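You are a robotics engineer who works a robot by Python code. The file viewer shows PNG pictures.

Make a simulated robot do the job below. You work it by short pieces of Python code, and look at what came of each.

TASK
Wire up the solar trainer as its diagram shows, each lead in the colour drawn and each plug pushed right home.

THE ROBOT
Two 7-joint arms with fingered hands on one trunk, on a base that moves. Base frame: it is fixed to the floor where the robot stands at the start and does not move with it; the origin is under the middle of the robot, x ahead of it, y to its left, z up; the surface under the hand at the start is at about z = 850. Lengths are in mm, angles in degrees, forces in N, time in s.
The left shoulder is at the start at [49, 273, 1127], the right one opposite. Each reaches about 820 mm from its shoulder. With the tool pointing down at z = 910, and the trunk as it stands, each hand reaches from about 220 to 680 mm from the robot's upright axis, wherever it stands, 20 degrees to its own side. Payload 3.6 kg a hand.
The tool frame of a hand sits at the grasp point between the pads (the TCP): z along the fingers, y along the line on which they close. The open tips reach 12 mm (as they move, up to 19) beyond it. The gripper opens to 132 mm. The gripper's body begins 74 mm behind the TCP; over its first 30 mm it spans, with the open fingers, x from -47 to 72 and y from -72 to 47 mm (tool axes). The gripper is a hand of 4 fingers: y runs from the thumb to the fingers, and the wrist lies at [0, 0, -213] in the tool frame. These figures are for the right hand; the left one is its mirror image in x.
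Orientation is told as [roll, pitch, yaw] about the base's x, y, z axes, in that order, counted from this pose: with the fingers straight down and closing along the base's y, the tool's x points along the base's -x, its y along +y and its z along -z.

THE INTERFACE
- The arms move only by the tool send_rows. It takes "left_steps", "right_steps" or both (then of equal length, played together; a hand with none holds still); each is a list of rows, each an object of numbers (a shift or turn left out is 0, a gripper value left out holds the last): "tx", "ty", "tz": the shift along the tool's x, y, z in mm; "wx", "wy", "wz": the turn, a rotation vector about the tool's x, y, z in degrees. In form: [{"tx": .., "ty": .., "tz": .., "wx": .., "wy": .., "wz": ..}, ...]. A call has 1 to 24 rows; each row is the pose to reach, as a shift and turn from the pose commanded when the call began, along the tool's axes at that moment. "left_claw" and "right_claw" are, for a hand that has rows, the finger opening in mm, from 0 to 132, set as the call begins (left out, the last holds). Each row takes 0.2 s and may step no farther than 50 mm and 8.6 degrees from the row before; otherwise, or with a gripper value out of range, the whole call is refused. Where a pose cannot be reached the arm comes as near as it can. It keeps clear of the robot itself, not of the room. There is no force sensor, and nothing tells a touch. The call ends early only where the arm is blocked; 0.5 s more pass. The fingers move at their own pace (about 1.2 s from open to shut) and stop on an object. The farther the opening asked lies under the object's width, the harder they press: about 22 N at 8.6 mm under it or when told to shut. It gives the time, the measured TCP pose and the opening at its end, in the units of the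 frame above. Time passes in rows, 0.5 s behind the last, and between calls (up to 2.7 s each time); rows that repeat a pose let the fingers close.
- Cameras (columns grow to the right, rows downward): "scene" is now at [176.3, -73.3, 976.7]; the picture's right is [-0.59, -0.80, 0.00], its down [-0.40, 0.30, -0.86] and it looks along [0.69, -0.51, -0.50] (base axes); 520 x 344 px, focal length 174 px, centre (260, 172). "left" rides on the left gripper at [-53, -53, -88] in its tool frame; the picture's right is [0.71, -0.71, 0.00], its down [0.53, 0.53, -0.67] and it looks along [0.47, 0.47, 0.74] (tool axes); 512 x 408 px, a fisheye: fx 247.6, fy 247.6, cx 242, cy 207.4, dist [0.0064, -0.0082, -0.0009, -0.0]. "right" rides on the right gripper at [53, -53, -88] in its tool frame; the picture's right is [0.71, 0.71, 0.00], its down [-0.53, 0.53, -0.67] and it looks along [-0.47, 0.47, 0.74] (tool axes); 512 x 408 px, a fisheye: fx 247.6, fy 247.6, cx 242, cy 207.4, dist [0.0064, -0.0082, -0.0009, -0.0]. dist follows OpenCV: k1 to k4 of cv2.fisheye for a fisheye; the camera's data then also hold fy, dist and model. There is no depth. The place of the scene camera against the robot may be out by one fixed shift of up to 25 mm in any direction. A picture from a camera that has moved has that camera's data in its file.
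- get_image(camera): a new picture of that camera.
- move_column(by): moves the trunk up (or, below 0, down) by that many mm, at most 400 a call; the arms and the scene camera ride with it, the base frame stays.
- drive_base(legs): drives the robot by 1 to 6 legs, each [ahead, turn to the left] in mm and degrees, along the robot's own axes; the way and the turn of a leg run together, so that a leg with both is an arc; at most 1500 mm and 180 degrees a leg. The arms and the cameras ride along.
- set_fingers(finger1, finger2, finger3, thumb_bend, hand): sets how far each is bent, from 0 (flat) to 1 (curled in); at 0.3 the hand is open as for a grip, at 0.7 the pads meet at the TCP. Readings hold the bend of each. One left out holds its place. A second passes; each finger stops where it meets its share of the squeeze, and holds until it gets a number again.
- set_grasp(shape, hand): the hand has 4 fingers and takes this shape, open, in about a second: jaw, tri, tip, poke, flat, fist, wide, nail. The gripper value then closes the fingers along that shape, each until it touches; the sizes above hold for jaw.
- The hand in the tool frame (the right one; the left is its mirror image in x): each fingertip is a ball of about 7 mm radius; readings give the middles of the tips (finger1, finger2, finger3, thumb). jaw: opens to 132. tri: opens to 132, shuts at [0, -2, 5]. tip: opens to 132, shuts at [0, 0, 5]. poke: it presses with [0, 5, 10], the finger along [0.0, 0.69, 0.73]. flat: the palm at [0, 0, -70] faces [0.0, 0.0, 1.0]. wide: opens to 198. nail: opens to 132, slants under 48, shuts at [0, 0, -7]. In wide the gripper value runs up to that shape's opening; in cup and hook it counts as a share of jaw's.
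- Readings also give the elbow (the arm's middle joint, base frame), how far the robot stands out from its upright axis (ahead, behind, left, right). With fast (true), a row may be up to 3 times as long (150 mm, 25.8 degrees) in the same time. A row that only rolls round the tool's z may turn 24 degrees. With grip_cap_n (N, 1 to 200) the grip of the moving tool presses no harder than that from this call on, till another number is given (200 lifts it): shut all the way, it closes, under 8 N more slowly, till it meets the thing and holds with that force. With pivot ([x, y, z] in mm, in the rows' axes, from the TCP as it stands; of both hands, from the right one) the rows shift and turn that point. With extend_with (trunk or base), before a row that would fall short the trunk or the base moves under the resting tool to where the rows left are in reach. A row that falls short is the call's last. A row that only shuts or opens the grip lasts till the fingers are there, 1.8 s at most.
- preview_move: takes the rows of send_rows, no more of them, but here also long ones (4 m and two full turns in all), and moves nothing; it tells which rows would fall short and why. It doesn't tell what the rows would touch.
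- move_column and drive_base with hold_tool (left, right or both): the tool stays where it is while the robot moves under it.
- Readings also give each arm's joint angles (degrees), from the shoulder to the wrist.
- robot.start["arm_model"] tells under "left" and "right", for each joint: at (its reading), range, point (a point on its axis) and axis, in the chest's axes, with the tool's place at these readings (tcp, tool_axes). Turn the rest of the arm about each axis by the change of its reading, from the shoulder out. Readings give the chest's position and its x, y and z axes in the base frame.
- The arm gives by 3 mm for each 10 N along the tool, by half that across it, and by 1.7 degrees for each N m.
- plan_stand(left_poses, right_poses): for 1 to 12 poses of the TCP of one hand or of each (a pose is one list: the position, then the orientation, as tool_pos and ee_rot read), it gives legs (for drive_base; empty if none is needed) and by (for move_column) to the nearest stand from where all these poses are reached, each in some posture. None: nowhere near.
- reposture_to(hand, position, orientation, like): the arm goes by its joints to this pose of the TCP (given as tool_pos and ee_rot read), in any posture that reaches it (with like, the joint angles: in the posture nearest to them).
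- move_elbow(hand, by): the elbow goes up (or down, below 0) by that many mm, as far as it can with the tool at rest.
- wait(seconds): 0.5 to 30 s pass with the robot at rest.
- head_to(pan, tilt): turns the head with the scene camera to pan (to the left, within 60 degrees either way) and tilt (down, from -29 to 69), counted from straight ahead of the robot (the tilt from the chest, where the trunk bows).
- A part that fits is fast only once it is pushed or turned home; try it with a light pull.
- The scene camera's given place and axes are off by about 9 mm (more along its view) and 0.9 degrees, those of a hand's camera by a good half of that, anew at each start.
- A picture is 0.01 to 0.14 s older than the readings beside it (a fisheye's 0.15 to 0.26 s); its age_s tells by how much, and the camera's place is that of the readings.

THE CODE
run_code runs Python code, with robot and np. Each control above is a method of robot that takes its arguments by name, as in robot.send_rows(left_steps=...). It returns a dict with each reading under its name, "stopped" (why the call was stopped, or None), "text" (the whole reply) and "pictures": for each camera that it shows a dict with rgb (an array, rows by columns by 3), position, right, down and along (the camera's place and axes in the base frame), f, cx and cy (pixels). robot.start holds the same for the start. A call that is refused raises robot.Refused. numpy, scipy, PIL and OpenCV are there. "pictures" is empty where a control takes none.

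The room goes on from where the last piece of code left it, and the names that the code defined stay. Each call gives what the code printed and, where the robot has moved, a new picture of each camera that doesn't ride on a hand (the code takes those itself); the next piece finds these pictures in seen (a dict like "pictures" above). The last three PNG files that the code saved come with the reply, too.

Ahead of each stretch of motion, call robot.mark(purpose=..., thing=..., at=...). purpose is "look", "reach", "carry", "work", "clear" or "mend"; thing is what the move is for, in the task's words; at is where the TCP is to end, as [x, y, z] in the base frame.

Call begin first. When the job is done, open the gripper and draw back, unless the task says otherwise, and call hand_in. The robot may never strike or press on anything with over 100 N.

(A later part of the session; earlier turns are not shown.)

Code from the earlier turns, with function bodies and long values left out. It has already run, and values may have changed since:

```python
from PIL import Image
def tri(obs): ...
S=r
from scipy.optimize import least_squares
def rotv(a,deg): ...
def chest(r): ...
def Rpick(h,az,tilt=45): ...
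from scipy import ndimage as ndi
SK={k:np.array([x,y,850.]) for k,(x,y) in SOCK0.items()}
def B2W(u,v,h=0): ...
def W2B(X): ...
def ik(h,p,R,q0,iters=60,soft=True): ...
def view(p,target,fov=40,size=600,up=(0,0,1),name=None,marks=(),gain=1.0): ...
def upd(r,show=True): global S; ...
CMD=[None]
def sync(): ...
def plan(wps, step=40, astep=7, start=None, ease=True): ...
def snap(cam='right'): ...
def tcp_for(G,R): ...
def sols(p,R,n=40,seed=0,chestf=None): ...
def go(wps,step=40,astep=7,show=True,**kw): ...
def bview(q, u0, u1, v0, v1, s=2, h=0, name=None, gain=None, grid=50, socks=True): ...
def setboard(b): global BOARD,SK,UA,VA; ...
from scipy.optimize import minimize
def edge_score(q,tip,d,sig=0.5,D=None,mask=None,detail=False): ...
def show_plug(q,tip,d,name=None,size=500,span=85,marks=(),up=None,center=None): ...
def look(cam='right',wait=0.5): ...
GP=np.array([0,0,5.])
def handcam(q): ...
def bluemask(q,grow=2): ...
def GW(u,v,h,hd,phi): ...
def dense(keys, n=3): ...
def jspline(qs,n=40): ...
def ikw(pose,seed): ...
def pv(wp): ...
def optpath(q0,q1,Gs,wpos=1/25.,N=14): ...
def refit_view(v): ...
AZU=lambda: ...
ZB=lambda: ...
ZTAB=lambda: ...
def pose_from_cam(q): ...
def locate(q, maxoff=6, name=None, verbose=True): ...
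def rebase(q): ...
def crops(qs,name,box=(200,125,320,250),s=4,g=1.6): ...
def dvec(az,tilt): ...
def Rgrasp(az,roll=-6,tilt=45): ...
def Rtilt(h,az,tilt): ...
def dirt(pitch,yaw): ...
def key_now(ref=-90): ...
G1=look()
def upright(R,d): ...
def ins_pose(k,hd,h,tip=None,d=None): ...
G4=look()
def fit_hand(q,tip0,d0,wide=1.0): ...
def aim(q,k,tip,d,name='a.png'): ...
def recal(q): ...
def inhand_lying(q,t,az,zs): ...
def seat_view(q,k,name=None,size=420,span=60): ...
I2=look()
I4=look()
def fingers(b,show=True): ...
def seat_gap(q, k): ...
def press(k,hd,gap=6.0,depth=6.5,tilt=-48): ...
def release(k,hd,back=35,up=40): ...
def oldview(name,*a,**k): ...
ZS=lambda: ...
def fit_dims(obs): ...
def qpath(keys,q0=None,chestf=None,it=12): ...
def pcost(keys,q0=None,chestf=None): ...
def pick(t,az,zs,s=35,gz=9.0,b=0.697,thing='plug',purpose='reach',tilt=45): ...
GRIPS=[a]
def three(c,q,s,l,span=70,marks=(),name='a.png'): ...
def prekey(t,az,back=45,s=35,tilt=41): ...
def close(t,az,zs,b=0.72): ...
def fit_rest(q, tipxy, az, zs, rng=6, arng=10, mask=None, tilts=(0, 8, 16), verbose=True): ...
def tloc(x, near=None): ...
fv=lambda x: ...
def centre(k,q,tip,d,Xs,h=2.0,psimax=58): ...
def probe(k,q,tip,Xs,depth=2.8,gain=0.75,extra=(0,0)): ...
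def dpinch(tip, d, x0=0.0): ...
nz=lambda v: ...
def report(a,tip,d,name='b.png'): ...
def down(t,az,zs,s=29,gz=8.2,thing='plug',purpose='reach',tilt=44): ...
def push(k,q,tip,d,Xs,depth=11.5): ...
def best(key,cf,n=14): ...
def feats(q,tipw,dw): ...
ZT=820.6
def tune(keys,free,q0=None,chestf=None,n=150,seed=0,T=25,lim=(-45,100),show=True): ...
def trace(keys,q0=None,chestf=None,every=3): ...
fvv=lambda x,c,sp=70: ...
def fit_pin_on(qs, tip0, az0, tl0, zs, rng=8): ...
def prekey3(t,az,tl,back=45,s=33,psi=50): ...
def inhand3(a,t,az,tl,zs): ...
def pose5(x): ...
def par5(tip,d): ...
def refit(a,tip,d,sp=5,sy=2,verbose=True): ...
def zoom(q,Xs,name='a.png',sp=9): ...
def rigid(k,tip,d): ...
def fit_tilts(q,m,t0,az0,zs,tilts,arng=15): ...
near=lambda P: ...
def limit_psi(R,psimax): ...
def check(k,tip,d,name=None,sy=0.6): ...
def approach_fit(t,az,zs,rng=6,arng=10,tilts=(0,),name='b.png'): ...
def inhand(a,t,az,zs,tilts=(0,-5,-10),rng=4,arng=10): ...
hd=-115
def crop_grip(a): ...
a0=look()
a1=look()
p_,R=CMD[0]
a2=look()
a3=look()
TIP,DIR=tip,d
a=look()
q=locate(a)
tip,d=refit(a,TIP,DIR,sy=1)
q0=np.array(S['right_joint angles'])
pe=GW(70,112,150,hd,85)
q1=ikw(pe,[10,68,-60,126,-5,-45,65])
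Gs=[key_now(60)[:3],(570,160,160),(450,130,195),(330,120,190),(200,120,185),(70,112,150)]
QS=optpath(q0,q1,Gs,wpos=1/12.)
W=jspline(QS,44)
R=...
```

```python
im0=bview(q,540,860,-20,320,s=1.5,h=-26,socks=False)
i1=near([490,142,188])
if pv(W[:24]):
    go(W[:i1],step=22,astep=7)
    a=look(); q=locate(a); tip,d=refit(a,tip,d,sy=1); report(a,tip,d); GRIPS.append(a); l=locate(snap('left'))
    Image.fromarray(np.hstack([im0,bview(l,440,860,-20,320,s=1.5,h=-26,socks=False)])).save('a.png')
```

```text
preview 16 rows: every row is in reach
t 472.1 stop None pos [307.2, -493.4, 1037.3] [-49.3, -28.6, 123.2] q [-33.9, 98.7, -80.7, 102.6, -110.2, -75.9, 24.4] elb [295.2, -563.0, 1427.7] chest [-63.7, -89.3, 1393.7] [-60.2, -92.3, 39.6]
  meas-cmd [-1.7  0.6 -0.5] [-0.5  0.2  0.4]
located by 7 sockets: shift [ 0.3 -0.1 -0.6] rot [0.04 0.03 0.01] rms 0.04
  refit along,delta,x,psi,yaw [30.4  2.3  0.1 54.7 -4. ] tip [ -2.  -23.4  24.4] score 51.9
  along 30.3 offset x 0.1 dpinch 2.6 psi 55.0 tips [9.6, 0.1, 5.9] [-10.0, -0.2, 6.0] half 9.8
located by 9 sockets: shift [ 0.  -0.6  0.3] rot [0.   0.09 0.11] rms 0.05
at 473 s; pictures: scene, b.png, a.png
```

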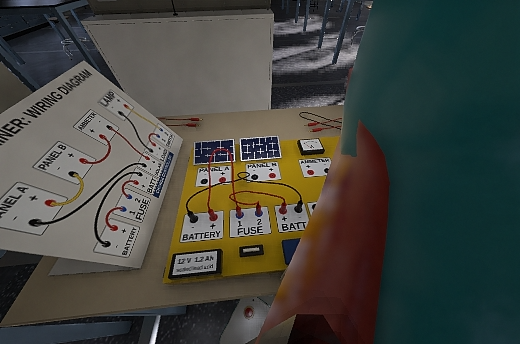

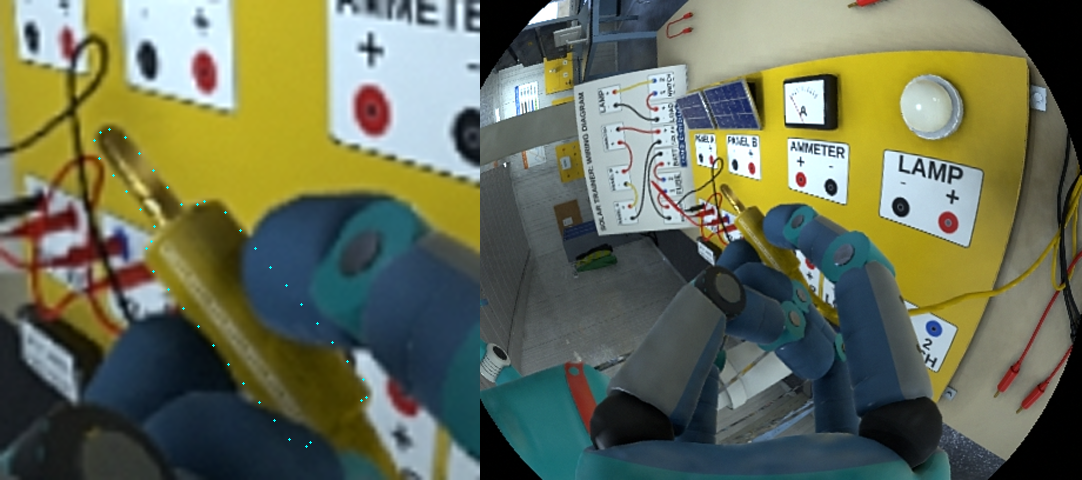

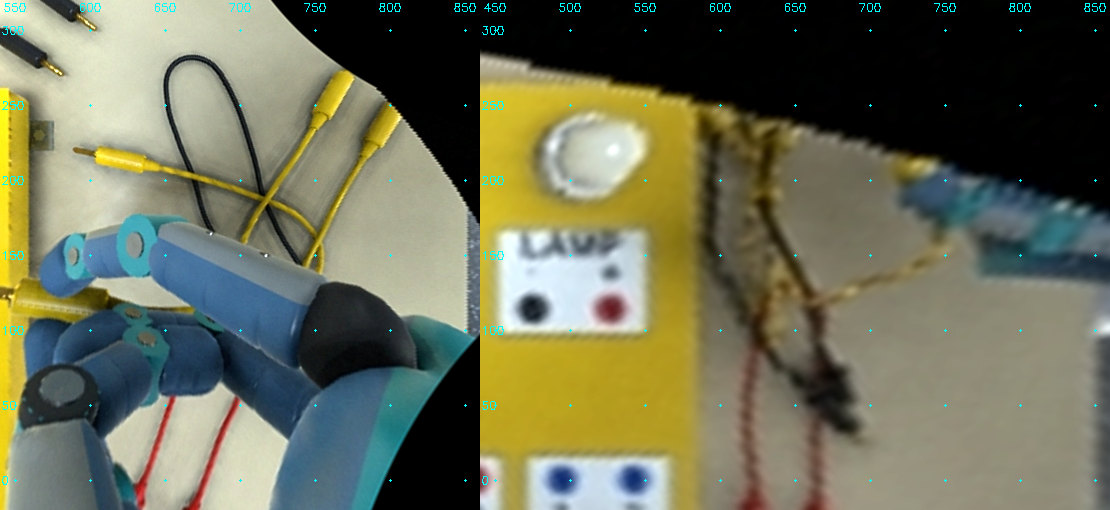

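```python
c=B2W(640,160,-15)
ims=[view(x,c,fvv(x,c,130),650,gain=1.6,up=VA)[0] for x in (q,l)]
Image.fromarray(np.hstack(ims)).save('a.png'); print(W2B(q['position']).round(),np.round(W2B(CMD[0][0])))
```

```text
[575. 193. 245.] [493. 143. 187.]
at 473 s; pictures: a.png
```

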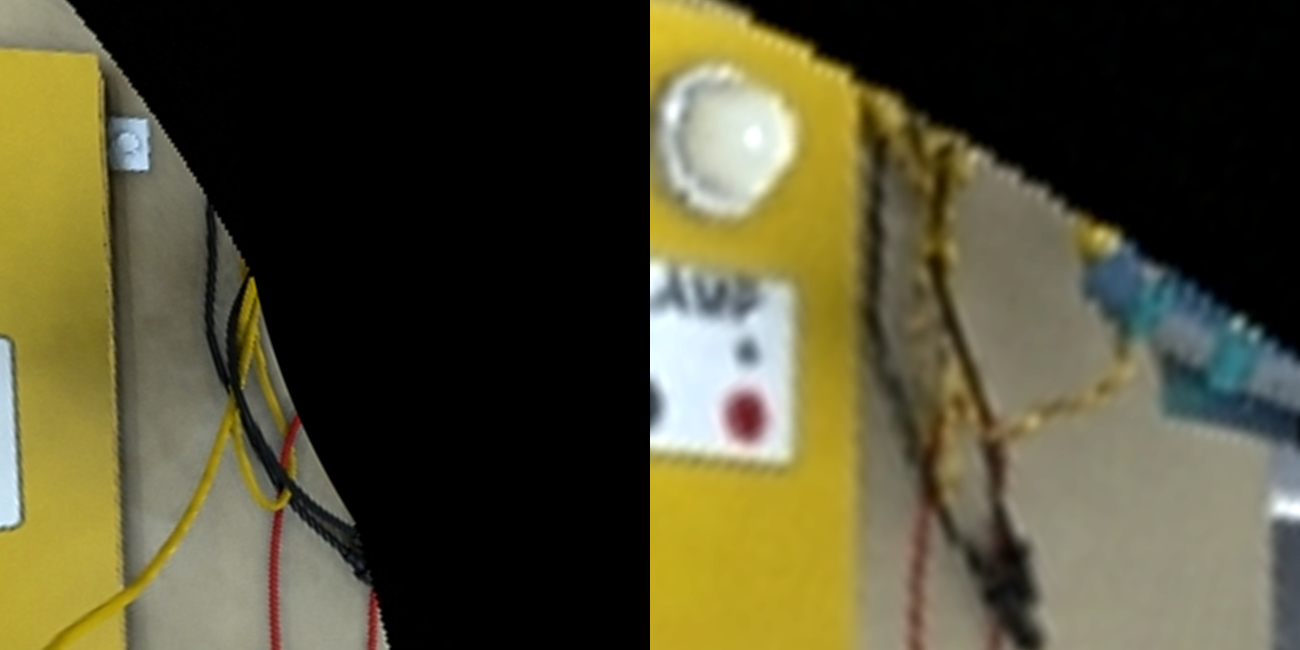

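```python
def qseq(W,q0=None,chestf=None):
    c,C=chestf or chest(S); q_=np.array(q0 if q0 is not None else S['right_joint angles']); out=[]
    for p,R in W:
        q_,e,pts=ik('right',C.T@(p-c),C.T@R,q_,20); out.append(np.r_[q_,e])
    return np.array(out)
p_,R=CMD[0]
for tgt in ((590,170,330),(600,180,400)):
    for rot in (0,15,30):
        R2=rotv(np.cross(R[:,2],[0,0,1.]),rot)@R
        Wt=plan([(tcp_for(B2W(*tgt),R2),R2)],step=30); o=qseq(Wt); print(tgt,rot,o[-1].round(),np.round([R2[:,2]@UA,R2[:,2]@VA,R2[2,2]],2))
```

```text
(590, 170, 330) 0 [ -35.  110. -101.   92. -113. -104.   38.    0.] [-0.77  0.28 -0.57]
(590, 170, 330) 15 [ -62.   99.  -67.   82. -114. -113.   40.    0.] [-0.89  0.32 -0.33]
(590, 170, 330) 30 [ -64.   87.  -50.   72. -120. -113.   47.   23.] [-0.94  0.34 -0.08]
(600, 180, 400) 0 [ -28.  116. -114.   90. -114. -113.   42.    0.] [-0.77  0.28 -0.57]
(600, 180, 400) 15 [   8.  117. -143.   90. -117. -113.   43.   32.] [-0.89  0.32 -0.33]
(600, 180, 400) 30 [ -64.  100.  -61.   81. -111. -113.   45.   79.] [-0.94  0.34 -0.08]
at 473 s; pictures: none, as the robot has not moved
```

```python
R2=rotv(np.cross(R[:,2],[0,0,1.]),-12)@R
wp=[(tcp_for(B2W(545,152,250),R),R),(tcp_for(B2W(600,165,340),R2),R2)]
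robot.mark(purpose="work",thing="yellow lead out of the tangle",at=list(wp[-1][0].round()))
if pv(wp):
    go(wp,step=18,astep=6)
    a=look(); q=locate(a); tip,d=refit(a,tip,d,sy=1); report(a,tip,d); GRIPS.append(a); l=locate(snap('left'))
    c=B2W(620,150,30)
    Image.fromarray(np.hstack([view(x,c,fvv(x,c,150),650,gain=1.6,up=VA)[0] for x in (q,l)])).save('a.png')
```

```text
preview 7 rows: every row is in reach
t 476.4 stop None pos [300.7, -606.1, 1193.3] [-37.4, -23.4, 117.8] q [-48.2, 118.1, -92.1, 98.2, -113.1, -96.5, 36.9] elb [323.9, -510.1, 1513.2] chest [-63.8, -89.5, 1393.7] [-60.2, -92.3, 39.6]
  meas-cmd [-0.8 -0.  -0.8] [-0.5 -0.   0.3]
located by 8 sockets: shift [ 0.3 -0.2  0.1] rot [-0.01  0.01 -0.  ] rms 0.09
  refit along,delta,x,psi,yaw [30.9  4.9 -0.1 53.3 -4.5] tip [ -2.5 -21.8  27.3] score 47.1
  along 30.9 offset x -0.1 dpinch 4.8 psi 53.0 tips [8.2, -0.2, 6.2] [-10.0, -0.2, 6.0] half 9.1
located by 9 sockets: shift [ 0.  -0.6  0.4] rot [0.   0.09 0.12] rms 0.05
at 480 s; pictures: scene, b.png, a.png
```

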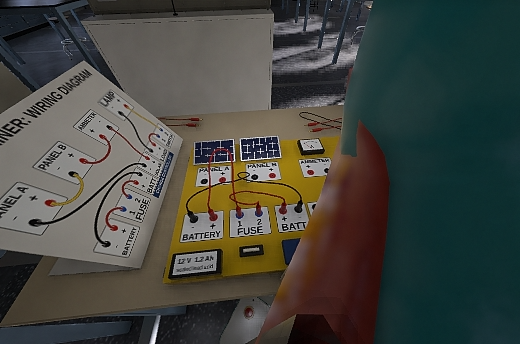

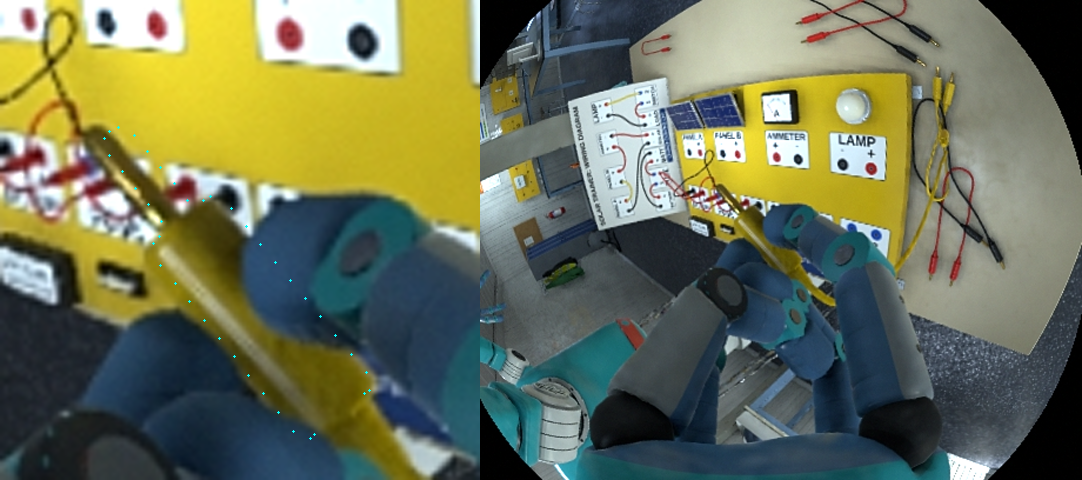

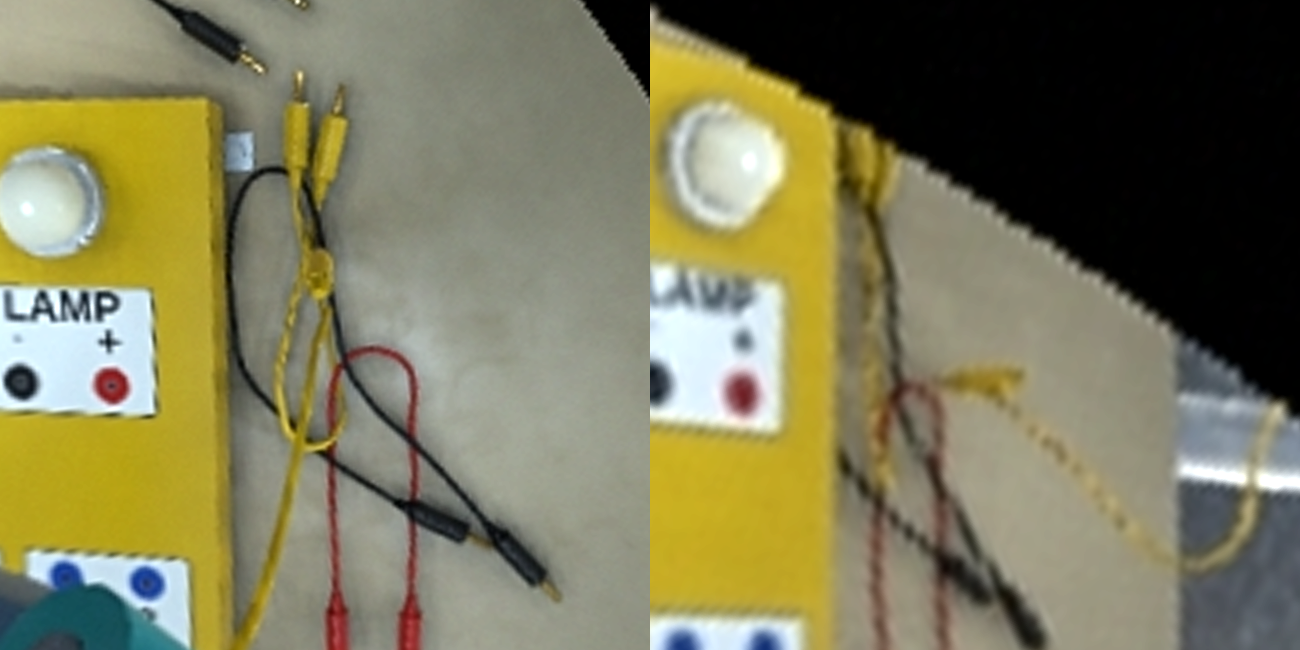

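```python
V=[view(x,c,fvv(x,c,150),650,up=VA)[1] for x in (q,l)]
X,e=tri([(V[0],317,272),(V[1],985-650,381)]); print('free plug',W2B(X).round(),e); PILE3=q
rebase(q); q0=np.array(S['right_joint angles'])
Gs=[W2B(CMD[0][0]+CMD[0][1]@GP),(500,140,335),(400,125,272),(300,120,215),(190,120,180),(70,112,150)]
QS=optpath(q0,q1,Gs,wpos=1/8.); W=jspline(QS,40); print(QS[::2].round())
for w in W[::4]: R=w[1]; print(W2B(w[0]).round(),'pin',np.round([(R@DIR)@UA,(R@DIR)@VA,(R@DIR)[2]],2),'x up',R[2,0].round(2),'z',np.round([R[:,2]@UA,R[:,2]@VA,R[2,2]],2))
pv(W)
```

```text
free plug [622. 149.  28.] [array([11.9, 53.6]), array([-11.6, -53.7])]
[[ -48.  118.  -92.   98. -113.  -97.   37.]
 [ -42.  119.  -91.  113. -113.  -97.   40.]
 [ -35.  114.  -88.  124. -108.  -92.   44.]
 [ -26.  105.  -84.  131.  -98.  -81.   47.]
 [ -18.   97.  -80.  136.  -82.  -69.   51.]
 [  -8.   89.  -74.  138.  -61.  -59.   54.]
 [   4.   81.  -68.  137.  -30.  -50.   58.]
 [  17.   72.  -62.  130.    8.  -43.   61.]]
[577. 160. 341.] pin [-0.71  0.7   0.01] x up -0.46 z [-0.69  0.26 -0.68]
[485. 139. 329.] pin [-0.54  0.84  0.11] x up -0.7 z [-0.8   0.35 -0.49]
[419. 129. 286.] pin [-0.36  0.93  0.05] x up -0.83 z [-0.8   0.43 -0.42]
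[360. 124. 246.] pin [-0.23  0.97 -0.1 ] x up -0.89 z [-0.78  0.46 -0.42]
[304. 122. 216.] pin [-0.13  0.95 -0.28] x up -0.89 z [-0.76  0.46 -0.46]
[252. 122. 196.] pin [-0.06  0.88 -0.47] x up -0.83 z [-0.74  0.44 -0.5 ]
[205. 123. 182.] pin [-0.    0.77 -0.63] x up -0.71 z [-0.72  0.4  -0.56]
[165. 121. 171.] pin [ 0.05  0.62 -0.78] x up -0.56 z [-0.7   0.34 -0.62]
[128. 119. 162.] pin [ 0.09  0.43 -0.9 ] x up -0.37 z [-0.68  0.27 -0.68]
[ 95. 116. 155.] pin [ 0.13  0.22 -0.97] x up -0.16 z [-0.65  0.19 -0.73]
  preview 23 rows: every row is in reach
at 481 s; pictures: scene
```

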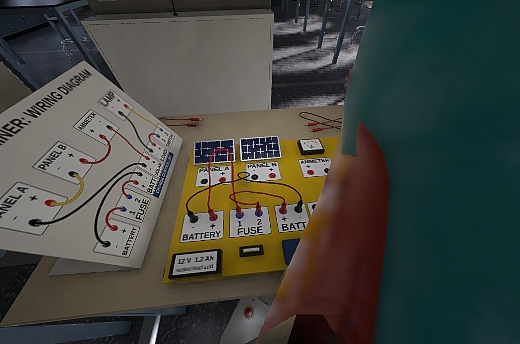

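```python
robot.mark(purpose="carry",thing="yellow lead to panel A plus",at=list(GW(63,110,45,hd,95)[0].round()))
i1=near([252,122,196])
go(W[:i1],step=20,astep=7)
a=look(); q=locate(a); tip,d=refit(a,tip,d,sy=1); report(a,tip,d); GRIPS.append(a); l=locate(snap('left'))
bview(l,100,700,-40,260,s=1.6,h=3,name='a.png');
```

```text
t 485.5 stop None pos [347.9, -255.6, 1046.3] [27.3, -55.5, 12.9] q [-18.1, 90.6, -67.3, 137.8, -68.1, -59.5, 52.7] elb [308.8, -549.4, 1373.5] chest [-63.8, -89.3, 1393.7] [-60.2, -92.3, 39.6]
  meas-cmd [-1.7 -0.5 -0.4] [0.3 0.2 0.1]
located by 3 sockets: shift [-0.  -0.7 -0.6] rot [ 0.03  0.06 -0.01] rms 0.07
  refit along,delta,x,psi,yaw [33.   7.   0.1 51.2 -4.2] tip [ -2.3 -21.3  31.1] score 25.0
  along 33.0 offset x 0.1 dpinch 7.2 psi 51.0 tips [7.6, -1.0, 5.3] [-7.2, -0.4, 6.3] half 7.4
located by 8 sockets: shift [ 0.  -0.5  0.4] rot [0.01 0.09 0.12] rms 0.04
at 486 s; pictures: scene, b.png, a.png
```

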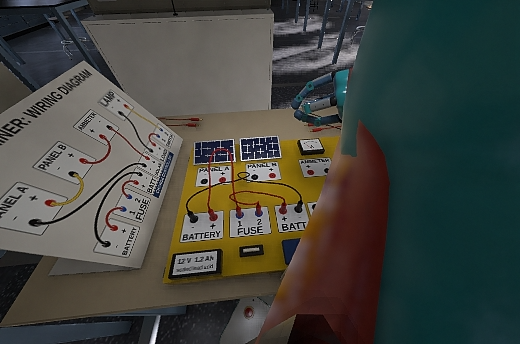

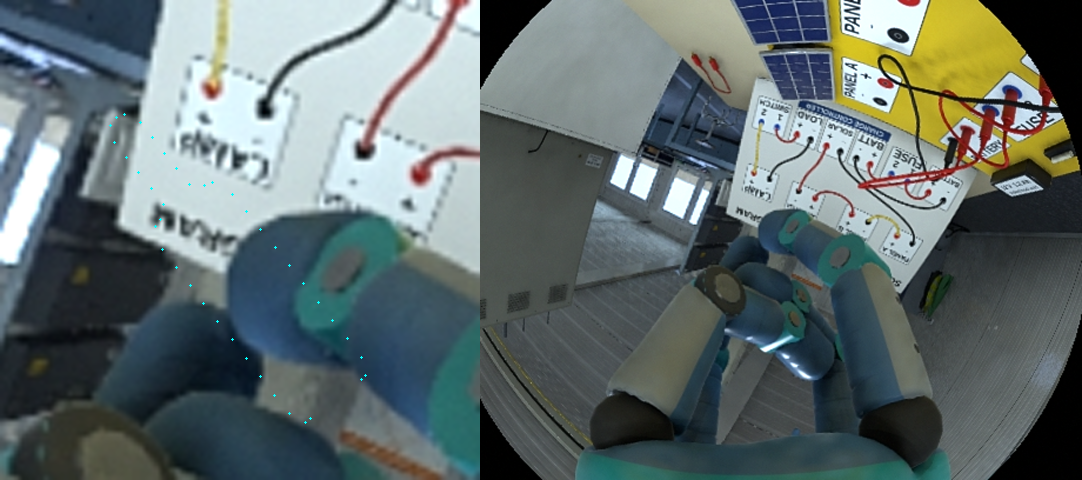

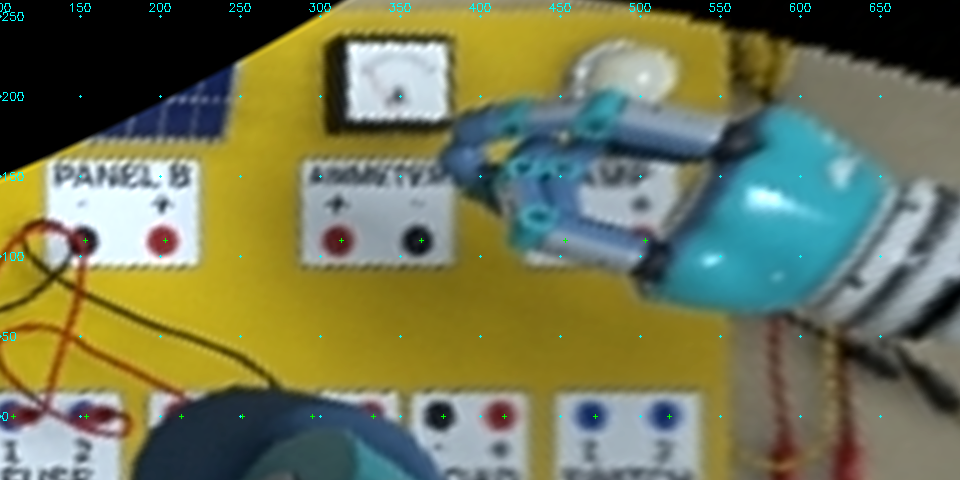

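```python
rebase(q); q0=np.array(S['right_joint angles'])
key=(585,70,125,-110,40); q1=ikw(GW(*key),[-40,95,-55,120,0,-35,40]); print(q1.round())
QS=optpath(q0,q1,[W2B(CMD[0][0]+CMD[0][1]@GP),(420,100,150),key[:3]],wpos=1/15.,N=10); W=jspline(QS,24); print(QS[::2].round()); print([W2B(w[0]).round().tolist() for w in W[::4]])
W[-1]=GW(*key)
if pv(W):
    robot.mark(purpose="mend",thing="fallen yellow lead",at=list(W[-1][0].round()))
    fingers(0.65,False); go(W,step=38,astep=8)
    a=look(); q=locate(a); rebase(q); PILE4=q
    bview(q,500,860,-150,330,s=2,h=-26,socks=False,name='a.png'); Image.fromarray(np.clip(a['rgb']*1.3,0,255).astype(np.uint8)).resize((1024,816),Image.BICUBIC).save('b.png')
```

```text
[-34. 108. -73. 123. -35. -22.  89.]
[[-18.  91. -67. 138. -68. -60.  53.]
 [-22.  98. -69. 138. -62. -53.  60.]
 [-26. 104. -70. 137. -56. -46.  67.]
 [-29. 107. -71. 134. -50. -38.  74.]
 [-32. 108. -72. 130. -43. -30.  82.]
 [-34. 108. -73. 123. -35. -22.  89.]]
[[263.0, 121.0, 190.0], [316.0, 116.0, 170.0], [373.0, 108.0, 156.0], [432.0, 99.0, 145.0], [489.0, 89.0, 134.0], [544.0, 79.0, 127.0]]
  preview 13 rows: every row is in reach
t 489.7 stop None pos [215.0, -566.2, 981.2] [-5.3, -0.3, -20.0] q [-30.6, 108.3, -77.4, 124.0, -36.5, -22.4, 90.2] elb [314.2, -536.2, 1469.4] chest [-63.7, -89.1, 1393.7] [-60.2, -92.3, 39.6]
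  meas-cmd [-0.4 -1.9  0.8] [-0.4 -0.2 -0. ]
located by 7 sockets: shift [-0.5  0.4 -0.1] rot [ 0.02 -0.01  0.05] rms 0.04
at 490 s; pictures: scene, a.png, b.png
```

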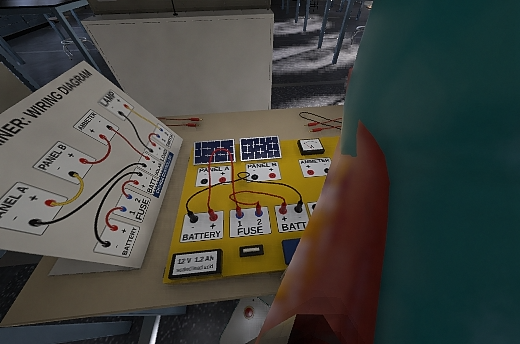

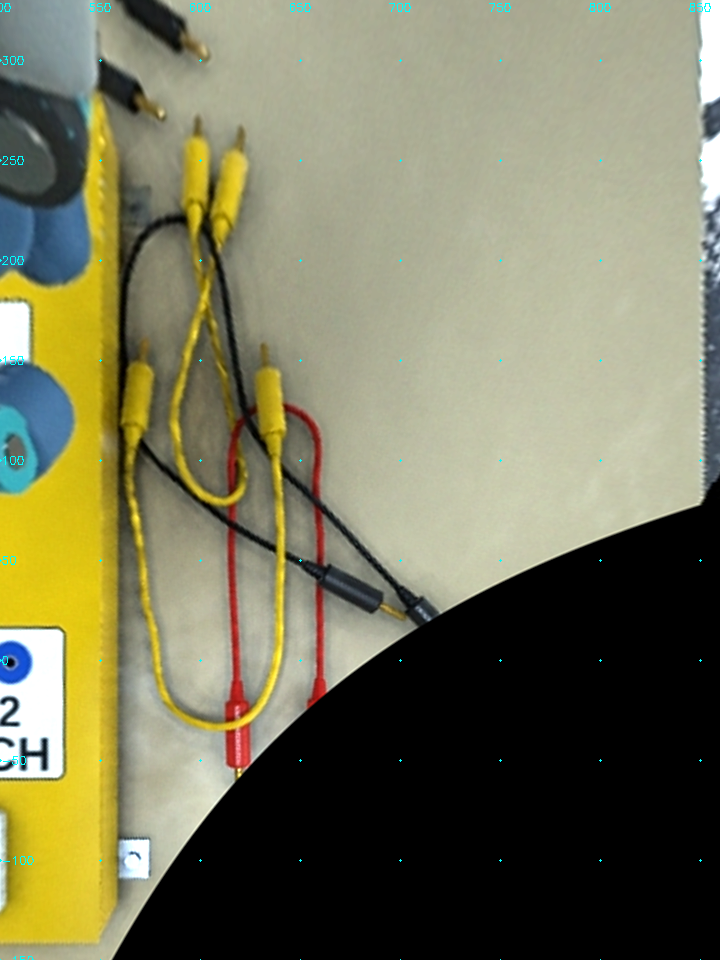

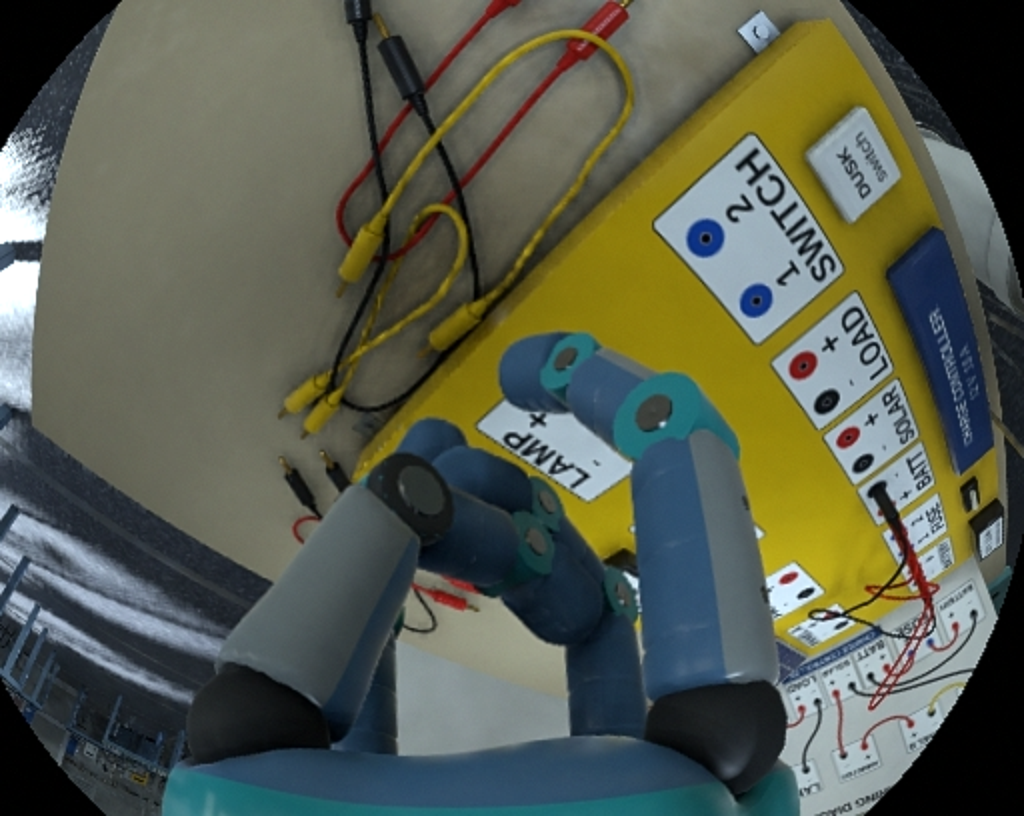

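```python
def tipflex(a):
    # centre of the near finger's last joint cap and of its tip's outline, in pixels
    im=a['rgb'].astype(float); R_,G_,B_=im[...,0],im[...,1],im[...,2]
    teal=np.clip(((G_+B_)/2-R_)/(G_+B_+R_+30)*np.clip((G_/(B_+1)-0.8)/0.12,0,1),0,1); m=np.zeros_like(teal); m[165:208,256:292]=1
    tm=(teal*m>0.16); lab,n=ndi.label(ndi.binary_closing(tm,iterations=1)); big=np.argmax(ndi.sum(tm,lab,range(1,n+1)))+1 if n else 0
    cap=np.array(ndi.center_of_mass(ndi.binary_fill_holes(lab==big)))[::-1]
    bl=ndi.gaussian_filter((B_-R_)/(B_+R_+G_+20),0.6); c0=cap+[-12,3.5]; pts=[]
    for an in np.radians(np.arange(150,262,8)):
        rr=np.arange(10,26,0.1); v=ndi.map_coordinates(bl,[c0[1]+rr*np.sin(an),c0[0]+rr*np.cos(an)],order=1); g=-np.gradient(v); r=rr[np.argmax(ndi.gaussian_filter1d(g,3))]; pts.append(c0+r*np.array([np.cos(an),np.sin(an)]))
    pts=np.array(pts); s=least_squares(lambda c:np.linalg.norm(pts-c,axis=1)-17.5,c0,loss='soft_l1',f_scale=0.4)
    return cap,s.x
lab=['last','-','.73a','.73b','.73c','.73d','.73e','F2 x1','F2 x2','F2 a','F2 b','B+ a','B+ b','K2 a','K2 b','K2 c','K2 lost','K2B a','K2B b','K2A a','K2A b','Y empty','Y empty2','Y1 470','Y1 473','Y1 480','Y lost']
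print(len(GRIPS))
for n,g in list(zip(lab,GRIPS))+[('G1',G1),('G4',G4),('I2',I2),('I4',I4),('Y#2',a2),('Y#3',a3),('open',a0)]:
    cap,ball=tipflex(g); v=ball-cap; print(n.ljust(9),cap.round(1),ball.round(1),'angle',round(np.degrees(np.arctan2(v[1],-v[0])),1))
```

```text
27
last      [273.4 186.3] [259.4 189.2] angle 11.7
-         [269.  191.2] [256.7 194.8] angle 16.2
.73a      [280.1 181.6] [264.6 185.5] angle 14.3
.73b      [273.3 186.7] [258.3 190.8] angle 15.3
.73c      [270.9 188.9] [256.9 190.9] angle 7.9
.73d      [270.4 189.3] [256.3 191.7] angle 10.0
.73e      [269.1 189.7] [256.1 192.7] angle 12.7
F2 x1     [278.4 188.1] [266.9 184.2] angle -18.9
F2 x2     [271.9 185.8] [253.1 194.3] angle 24.4
F2 a      [271.9 189. ] [258.3 189.8] angle 3.2
F2 b      [265.9 195.6] [258.6 192.1] angle -25.8
B+ a      [273.4 185.9] [259.3 189.2] angle 13.1
B+ b      [272.4 188.6] [258.4 192. ] angle 13.5
K2 a      [272.  187.2] [256.4 191.8] angle 16.4
K2 b      [271.6 187.5] [255.9 191.9] angle 15.7
K2 c      [264.5 197.7] [255.1 193.4] angle -24.7
K2 lost   [268.8 190.7] [254.7 194.1] angle 13.6
K2B a     [271.7 187.6] [257.2 189.4] angle 6.8
K2B b     [271.3 187.6] [257.3 191.3] angle 14.6
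K2A a     [272.6 187. ] [258.  190.1] angle 12.0
K2A b     [274.5 185.8] [259.3 189.2] angle 12.3
Y empty   [275.  185.1] [260.4 188.9] angle 14.3
Y empty2  [268.2 194.4] [260.3 188.2] angle -38.0
Y1 470    [265.1 197.7] [257.  191.9] angle -35.6
Y1 473    [264.6 197.4] [256.9 192.6] angle -32.1
Y1 480    [277.7 181. ] [258.  190.5] angle 25.7
Y lost    [266.1 192.8] [253.7 196.5] angle 16.5
G1        [272.  187.8] [257.8 190.2] angle 9.5
G4        [270.8 188.4] [257.3 191.9] angle 14.6
I2        [277.8 179.9] [258.5 189.8] angle 27.3
I4        [266.7 200.2] [256.  193.9] angle -30.7
Y#2       [271.1 188.7] [258.3 189.3] angle 2.8
Y#3       [276.4 181. ] [257.5 190.8] angle 27.5
open      [280.7 181.7] [265.1 186. ] angle 15.2
at 490 s; pictures: none, as the robot has not moved
```

```python
t=B2W(632,158,-25); az=AZU()+93
t,az,tl=fit_tilts(q,bluemask(a),t,az,ZT,(8,14,20),arng=6)
k0=tuple(key_now()); k1=prekey3(t,az,8,48,s=32,psi=48); print(np.round(k0),np.round(k1))
keys=[k0,(615,80,75,-60,22),k1]; trace(keys); print(pv(dense(keys)+[GW(*prekey3(t,az,8,-2,s=32,psi=48))]))
```

```text
8 58.7 [631.5 158.6 -28.1] 96.2
14 56.8 [631.7 157.3 -28.3] 95.4
20 56.1 [632.2 153.3 -28.5] 94.8
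[ 586.   69.  126. -110.   40.] [638. 100.  16.  -8.  11.]
[590.  70. 125.] [-28. 107. -78. 124. -25. -24.  73.] 0.0
[600.  73. 107.] [-24. 101. -82. 123. -11. -35.  42.] 0.0
[610.  77.  87.] [-23.  95. -84. 121. -15. -47.  26.] 0.0
[620.  82.  66.] [-24.  87. -87. 115. -26. -57.  15.] 0.0
[629.  89.  44.] [-25.  81. -89. 104. -41. -62.   8.] 0.0
[638.  98.  20.] [-26.  74. -92.  90. -57. -64.   6.] 0.0
[638.  98.  20.] [-26.  74. -92.  90. -57. -64.   6.] 0.0
  preview 18 rows: every row is in reach
True
at 490 s; pictures: scene
```

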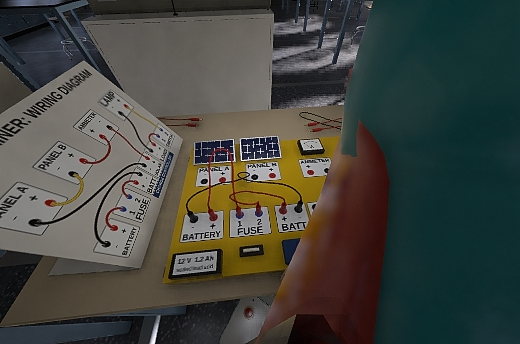

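```python
go(dense(keys),step=30,astep=8)
a=look(); q1=locate(a); rebase(q1)
for zs_ in (0,2,4):
    f,t_,az_,tl_=fit_rest(q1,t,az,ZT+zs_,rng=4,arng=5,mask=bluemask(a),tilts=(0,6,12)); print(zs_,round(f,1),W2B(t_).round(1),round(az_-AZU(),1),tl_)
def fit_free(qs,t0,az0,tl0):
    def pose(x): d=dvec(x[3]*3,x[4]*3); return x[:3]+30*d,d
    sc=lambda x,sig:-sum(w*edge_score(qq,*pose(x),sig,None,m) for qq,m,w in qs)
    c0=t0-30*dvec(az0,tl0); rs=[]
    for dz in (-2,0,2,4):
        x=np.r_[c0+[0,0,dz],az0/3,tl0/3]
        for sig in (1.0,0.4): r=minimize(sc,x,args=(sig,),method='Nelder-Mead',options=dict(initial_simplex=x+np.vstack([0*x,np.eye(5)*1.0]),xatol=.03,fatol=.005,maxfev=600)); x=r.x
        rs.append((r.fun,x))
    f,x=min(rs,key=lambda t:t[0]); t,d=pose(x); print('  two-view: tip',W2B(t).round(1),'heading',round(x[3]*3-AZU(),1),'tilt',round(x[4]*3,1),'axis over table at s=32',round((t-32*d)[2]-ZT,1),'score',round(-f,1)); return t,x[3]*3,x[4]*3
t,az,tl=fit_free([(q1,bluemask(a),1),(q,None,0.8)],t,az,8)
Image.fromarray(np.hstack([show_plug(q1,t,dvec(az,tl),size=560,span=95),show_plug(q,t,dvec(az,tl),size=560,span=95)])).save('b.png')
```

```text
t 493.7 stop None pos [228.4, -622.3, 869.5] [-34.0, -0.1, 81.6] q [-23.9, 74.0, -95.2, 90.2, -56.0, -65.1, 6.8] elb [247.9, -569.1, 1299.8] chest [-62.9, -88.9, 1394.3] [-60.2, -92.3, 39.6]
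  meas-cmd [-0.2  0.9 -1.3] [ 0.1 -0.  -0. ]
located by 4 sockets: shift [ 0.3 -0.8  0.3] rot [-0.01 -0.05 -0.03] rms 0.05
  fit by tilt [(0, 55.6), (6, 55.8), (12, 54.2)]
0 55.8 [629.4 156.6 -25.9] 94.2 6
  fit by tilt [(0, 55.8), (6, 56.2), (12, 54.6)]
2 56.2 [630.2 155.9 -23.9] 94.4 6
  fit by tilt [(0, 55.5), (6, 56.2), (12, 54.9)]
4 56.2 [631.2 155.  -21.9] 94.2 6
  two-view: tip [631.6 154.8 -20.6] heading 94.9 tilt 6.6 axis over table at s=32 12.9 score 103.3
at 494 s; pictures: scene, b.png
```

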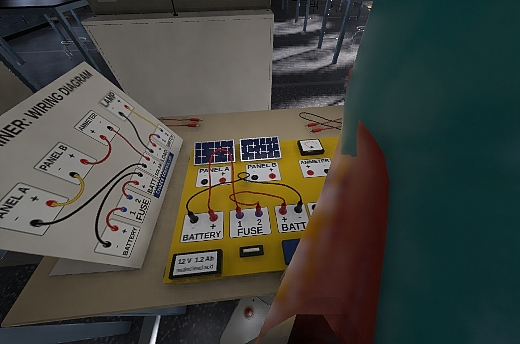

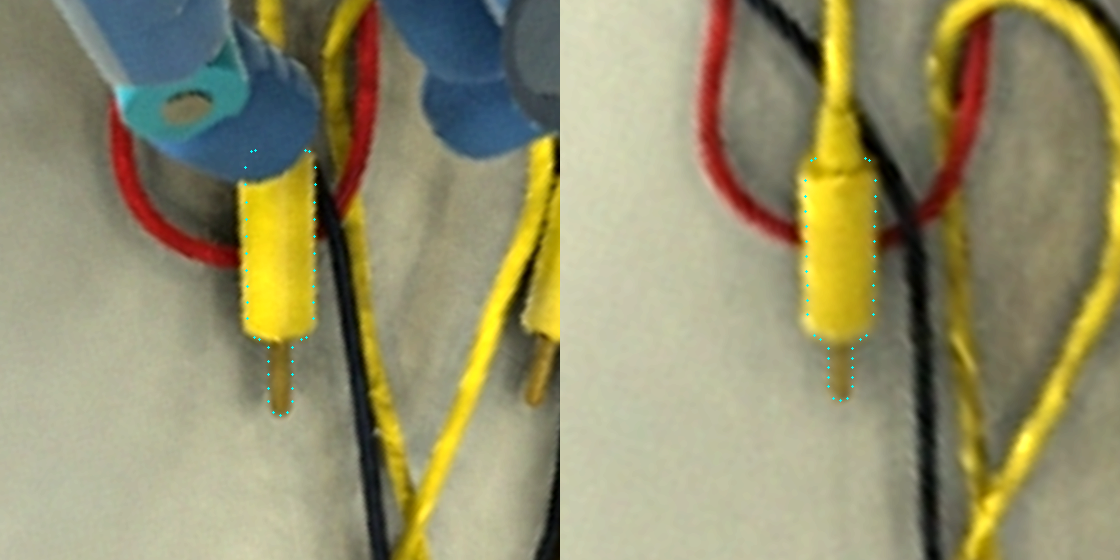

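```python
dw=dvec(az,tl); R=Rpick('right',az,35); Rr=rotv(dw,14)@R
if Rr[2,0]>0: Rr=rotv(dw,-14)@R
G=t-29*dw-[0,0,0.5]; print(W2B(G).round(1),Rr[2,0])
robot.mark(purpose="mend",thing="fallen yellow lead",at=list(tcp_for(G,Rr).round()))
go([(tcp_for(G,Rr)-16*Rr[:,2],Rr),(tcp_for(G-[0,0,0.7],Rr),Rr)],step=12,astep=6,show=False)
a=look(); q=locate(a); pos,R_=pose_from_cam(q); print('G',W2B(pos+R_@GP).round(1),'give',(pos-CMD[0][0]).round(1))
t,az,tl=fit_free([(q,bluemask(a),1),(q1,None,0.5)],t,az,tl); report(a,R_.T@(t-pos),R_.T@dvec(az,tl))
```

```text
[634.  126.1 -17.8] -0.24034106210507555
no sockets seen
G [635.4 125.4 -16.7] give [-1.  -1.1  1.7]
  two-view: tip [631.3 155.4 -21.1] heading 93.3 tilt 3.2 axis over table at s=32 10.6 score 77.3
  along 30.4 offset x -1.7 dpinch 0.0 psi 52.0 tips [14.0, 0.0, 4.4] [-15.5, -0.2, 5.0] half 14.75
at 496 s; pictures: scene, b.png
```

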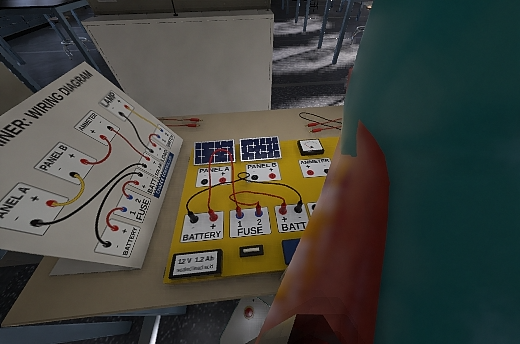

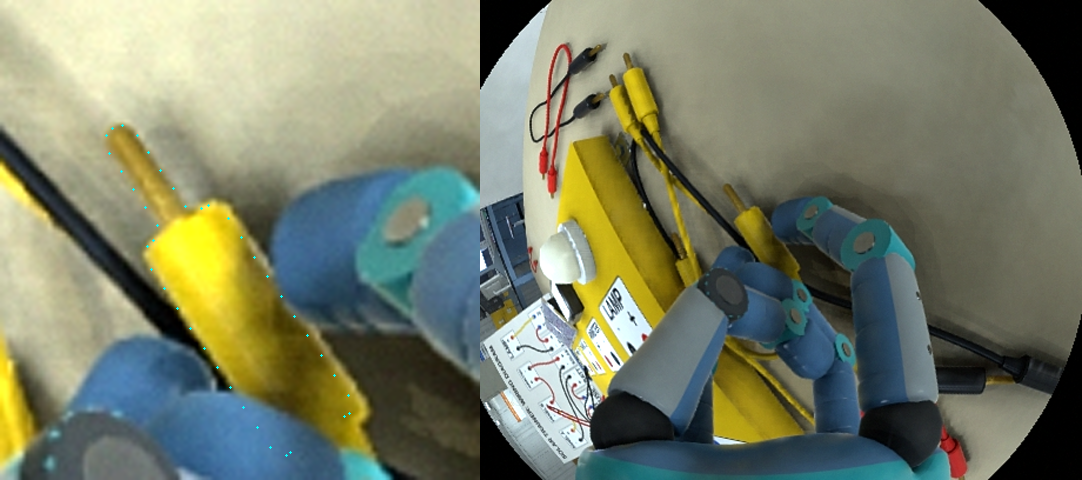

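```python
p_,R=CMD[0]; go([(p_+R@np.array([-0.6,1.0,1.2]),R)],step=4,show=False)
fingers(0.705); a1=look(); q=locate(recal(a1),verbose=False); pos,R_=pose_from_cam(q)
TIP,DIR=refit(a1,R_.T@(t-pos),R_.T@dvec(az,tl),sp=4,sy=3); print(dpinch(TIP,DIR))
p_,R=CMD[0]; go([(p_+[0,0,14],R)],step=6,show=False); a2=look(); tip,d=refit(a2,TIP,DIR,sy=1); report(a2,tip,d); GRIPS.append(a2)
Image.fromarray(np.hstack([crop_grip(a1),crop_grip(a2)])).save('a.png')
```

```text
tips [8.9, 0.0, 7.4] [-11.4, 0.1, 9.4]
  refit along,delta,x,psi,yaw [31.3  0.6 -0.1 51.  -2.8] tip [ -1.6 -24.   25.1] score 45.6
0.36925575229894947
  refit along,delta,x,psi,yaw [31.4  1.3  0.1 50.7 -3.3] tip [ -1.7 -23.4  25.9] score 48.5
  along 31.4 offset x 0.1 dpinch 1.5 psi 51.0 tips [8.9, 0.0, 7.4] [-11.4, 0.1, 9.4] half 10.15
at 500 s; pictures: scene, b.png, a.png
```

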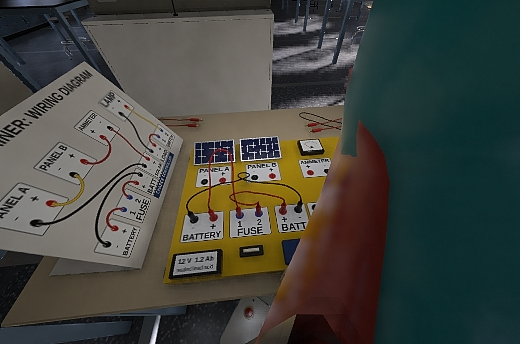

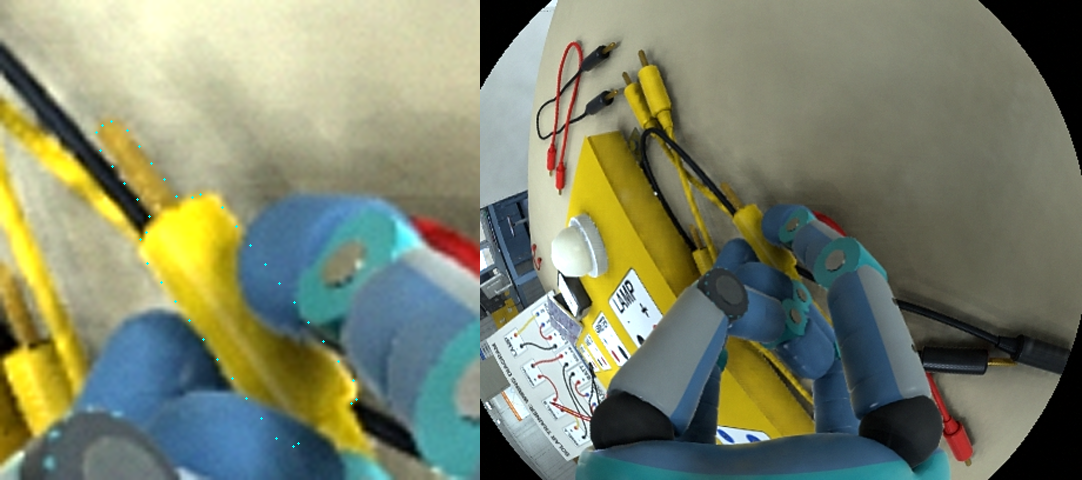

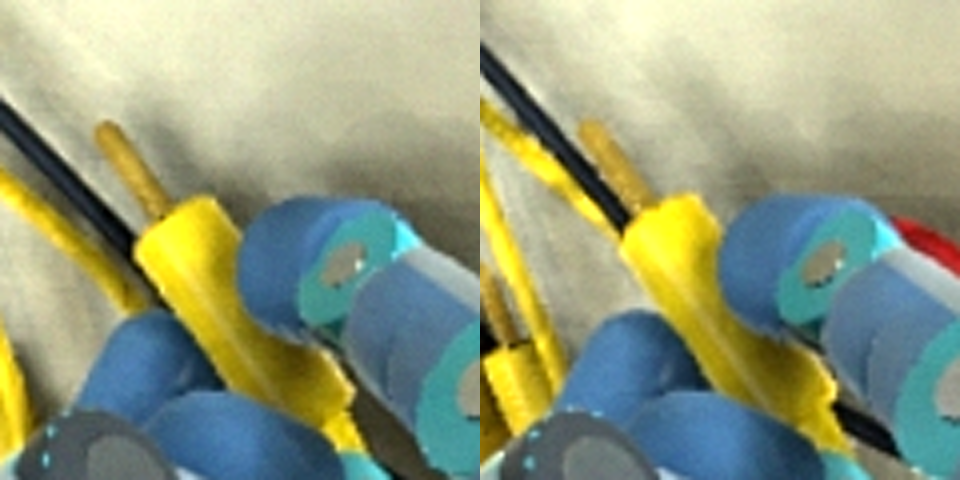

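```python
TIP,DIR=tip,d; q=locate(recal(a2),verbose=False); rebase(q)
l=locate(snap('left')); s=locate(snap('scene'))
c=B2W(90,80,40); vs=[view(x,c,fvv(x,c,130),620,gain=g,up=u_,marks=[SK[n] for n in ('A-','A+','B-','B+')]) for x,g,u_ in ((s,1.8,(0,0,1)),(l,1.4,VA))]
Image.fromarray(np.hstack([v[0] for v in vs])).save('a.png')
k='A+'
for hd in (-80,-95):
    for so in sols(*GW(63,110,25,hd,96),n=24):
        if so[0][5]<0: print(hd,so)
```

```text
located by 9 sockets: shift [ 0.1 -0.5  0.4] rot [-0.    0.09  0.12] rms 0.06
located by 6 sockets: shift [-0.1  1.4 -0.6] rot [-0.12 -0.17  0.04] rms 0.05
-80 (array([ -4.,  -1.,  27.,  85.,  52., -83., -95.]), array([ 140., -294., 1083.]))
-80 (array([ -8.,  30., -12.,  85.,  82., -52., -81.]), array([ 218., -418., 1122.]))
-80 (array([ -6.,  35., -18.,  85.,  88., -46., -81.]), array([ 238., -430., 1135.]))
-80 (array([ -5.,  38., -22.,  85.,  91., -43., -80.]), array([ 248., -434., 1142.]))
-80 (array([  41.,  -21.,  106.,   86.,   -3., -104., -140.]), array([ 203., -100., 1155.]))
-80 (array([  44.,  -20.,  111.,   86.,   -7., -104., -143.]), array([ 213.,  -93., 1163.]))
-80 (array([  46.,  -19.,  115.,   86.,  -10., -104., -146.]), array([ 221.,  -89., 1169.]))
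-80 (array([  6.,  53., -49.,  86., 119., -23., -90.]), array([ 322., -441., 1195.]))
-80 (array([  31.,   61.,  -91.,   86., -150.,  -16., -161.]), array([ 395., -394., 1254.]))
-80 (array([  31.,   61.,  -90.,   86., -151.,  -16., -161.]), array([ 395., -394., 1254.]))
-80 (array([  33.,   61.,  -94.,   86., -143.,  -17., -166.]), array([ 400., -388., 1258.]))
-80 (array([  33.,   61.,  -94.,   86., -144.,  -17., -166.]), array([ 400., -388., 1258.]))
-80 (array([  34.,   61.,  -96.,   86., -140.,  -17., -169.]), array([ 402., -385., 1261.]))
-95 (array([-12.,  -3.,  20.,  92.,  53., -68., -84.]), array([ 101., -313., 1085.]))
-95 (array([-10.,  -7.,  27.,  92.,  50., -73., -87.]), array([  95., -289., 1085.]))
-95 (array([-13.,  28., -13.,  92.,  72., -39., -65.]), array([ 185., -432., 1121.]))
-95 (array([-13.,  31., -16.,  92.,  74., -35., -63.]), array([ 197., -440., 1127.]))
-95 (array([-10.,  39., -26.,  92.,  78., -26., -59.]), array([ 231., -454., 1146.]))
-95 (array([  53.,  -21.,  129.,   93.,   -5.,  -98., -145.]), array([ 217.,  -67., 1188.]))
-95 (array([  53.,  -21.,  129.,   93.,   -5.,  -98., -145.]), array([ 218.,  -67., 1188.]))
-95 (array([  53.,  -21.,  130.,   93.,   -6.,  -98., -145.]), array([ 219.,  -67., 1189.]))
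at 500 s; pictures: a.png
```

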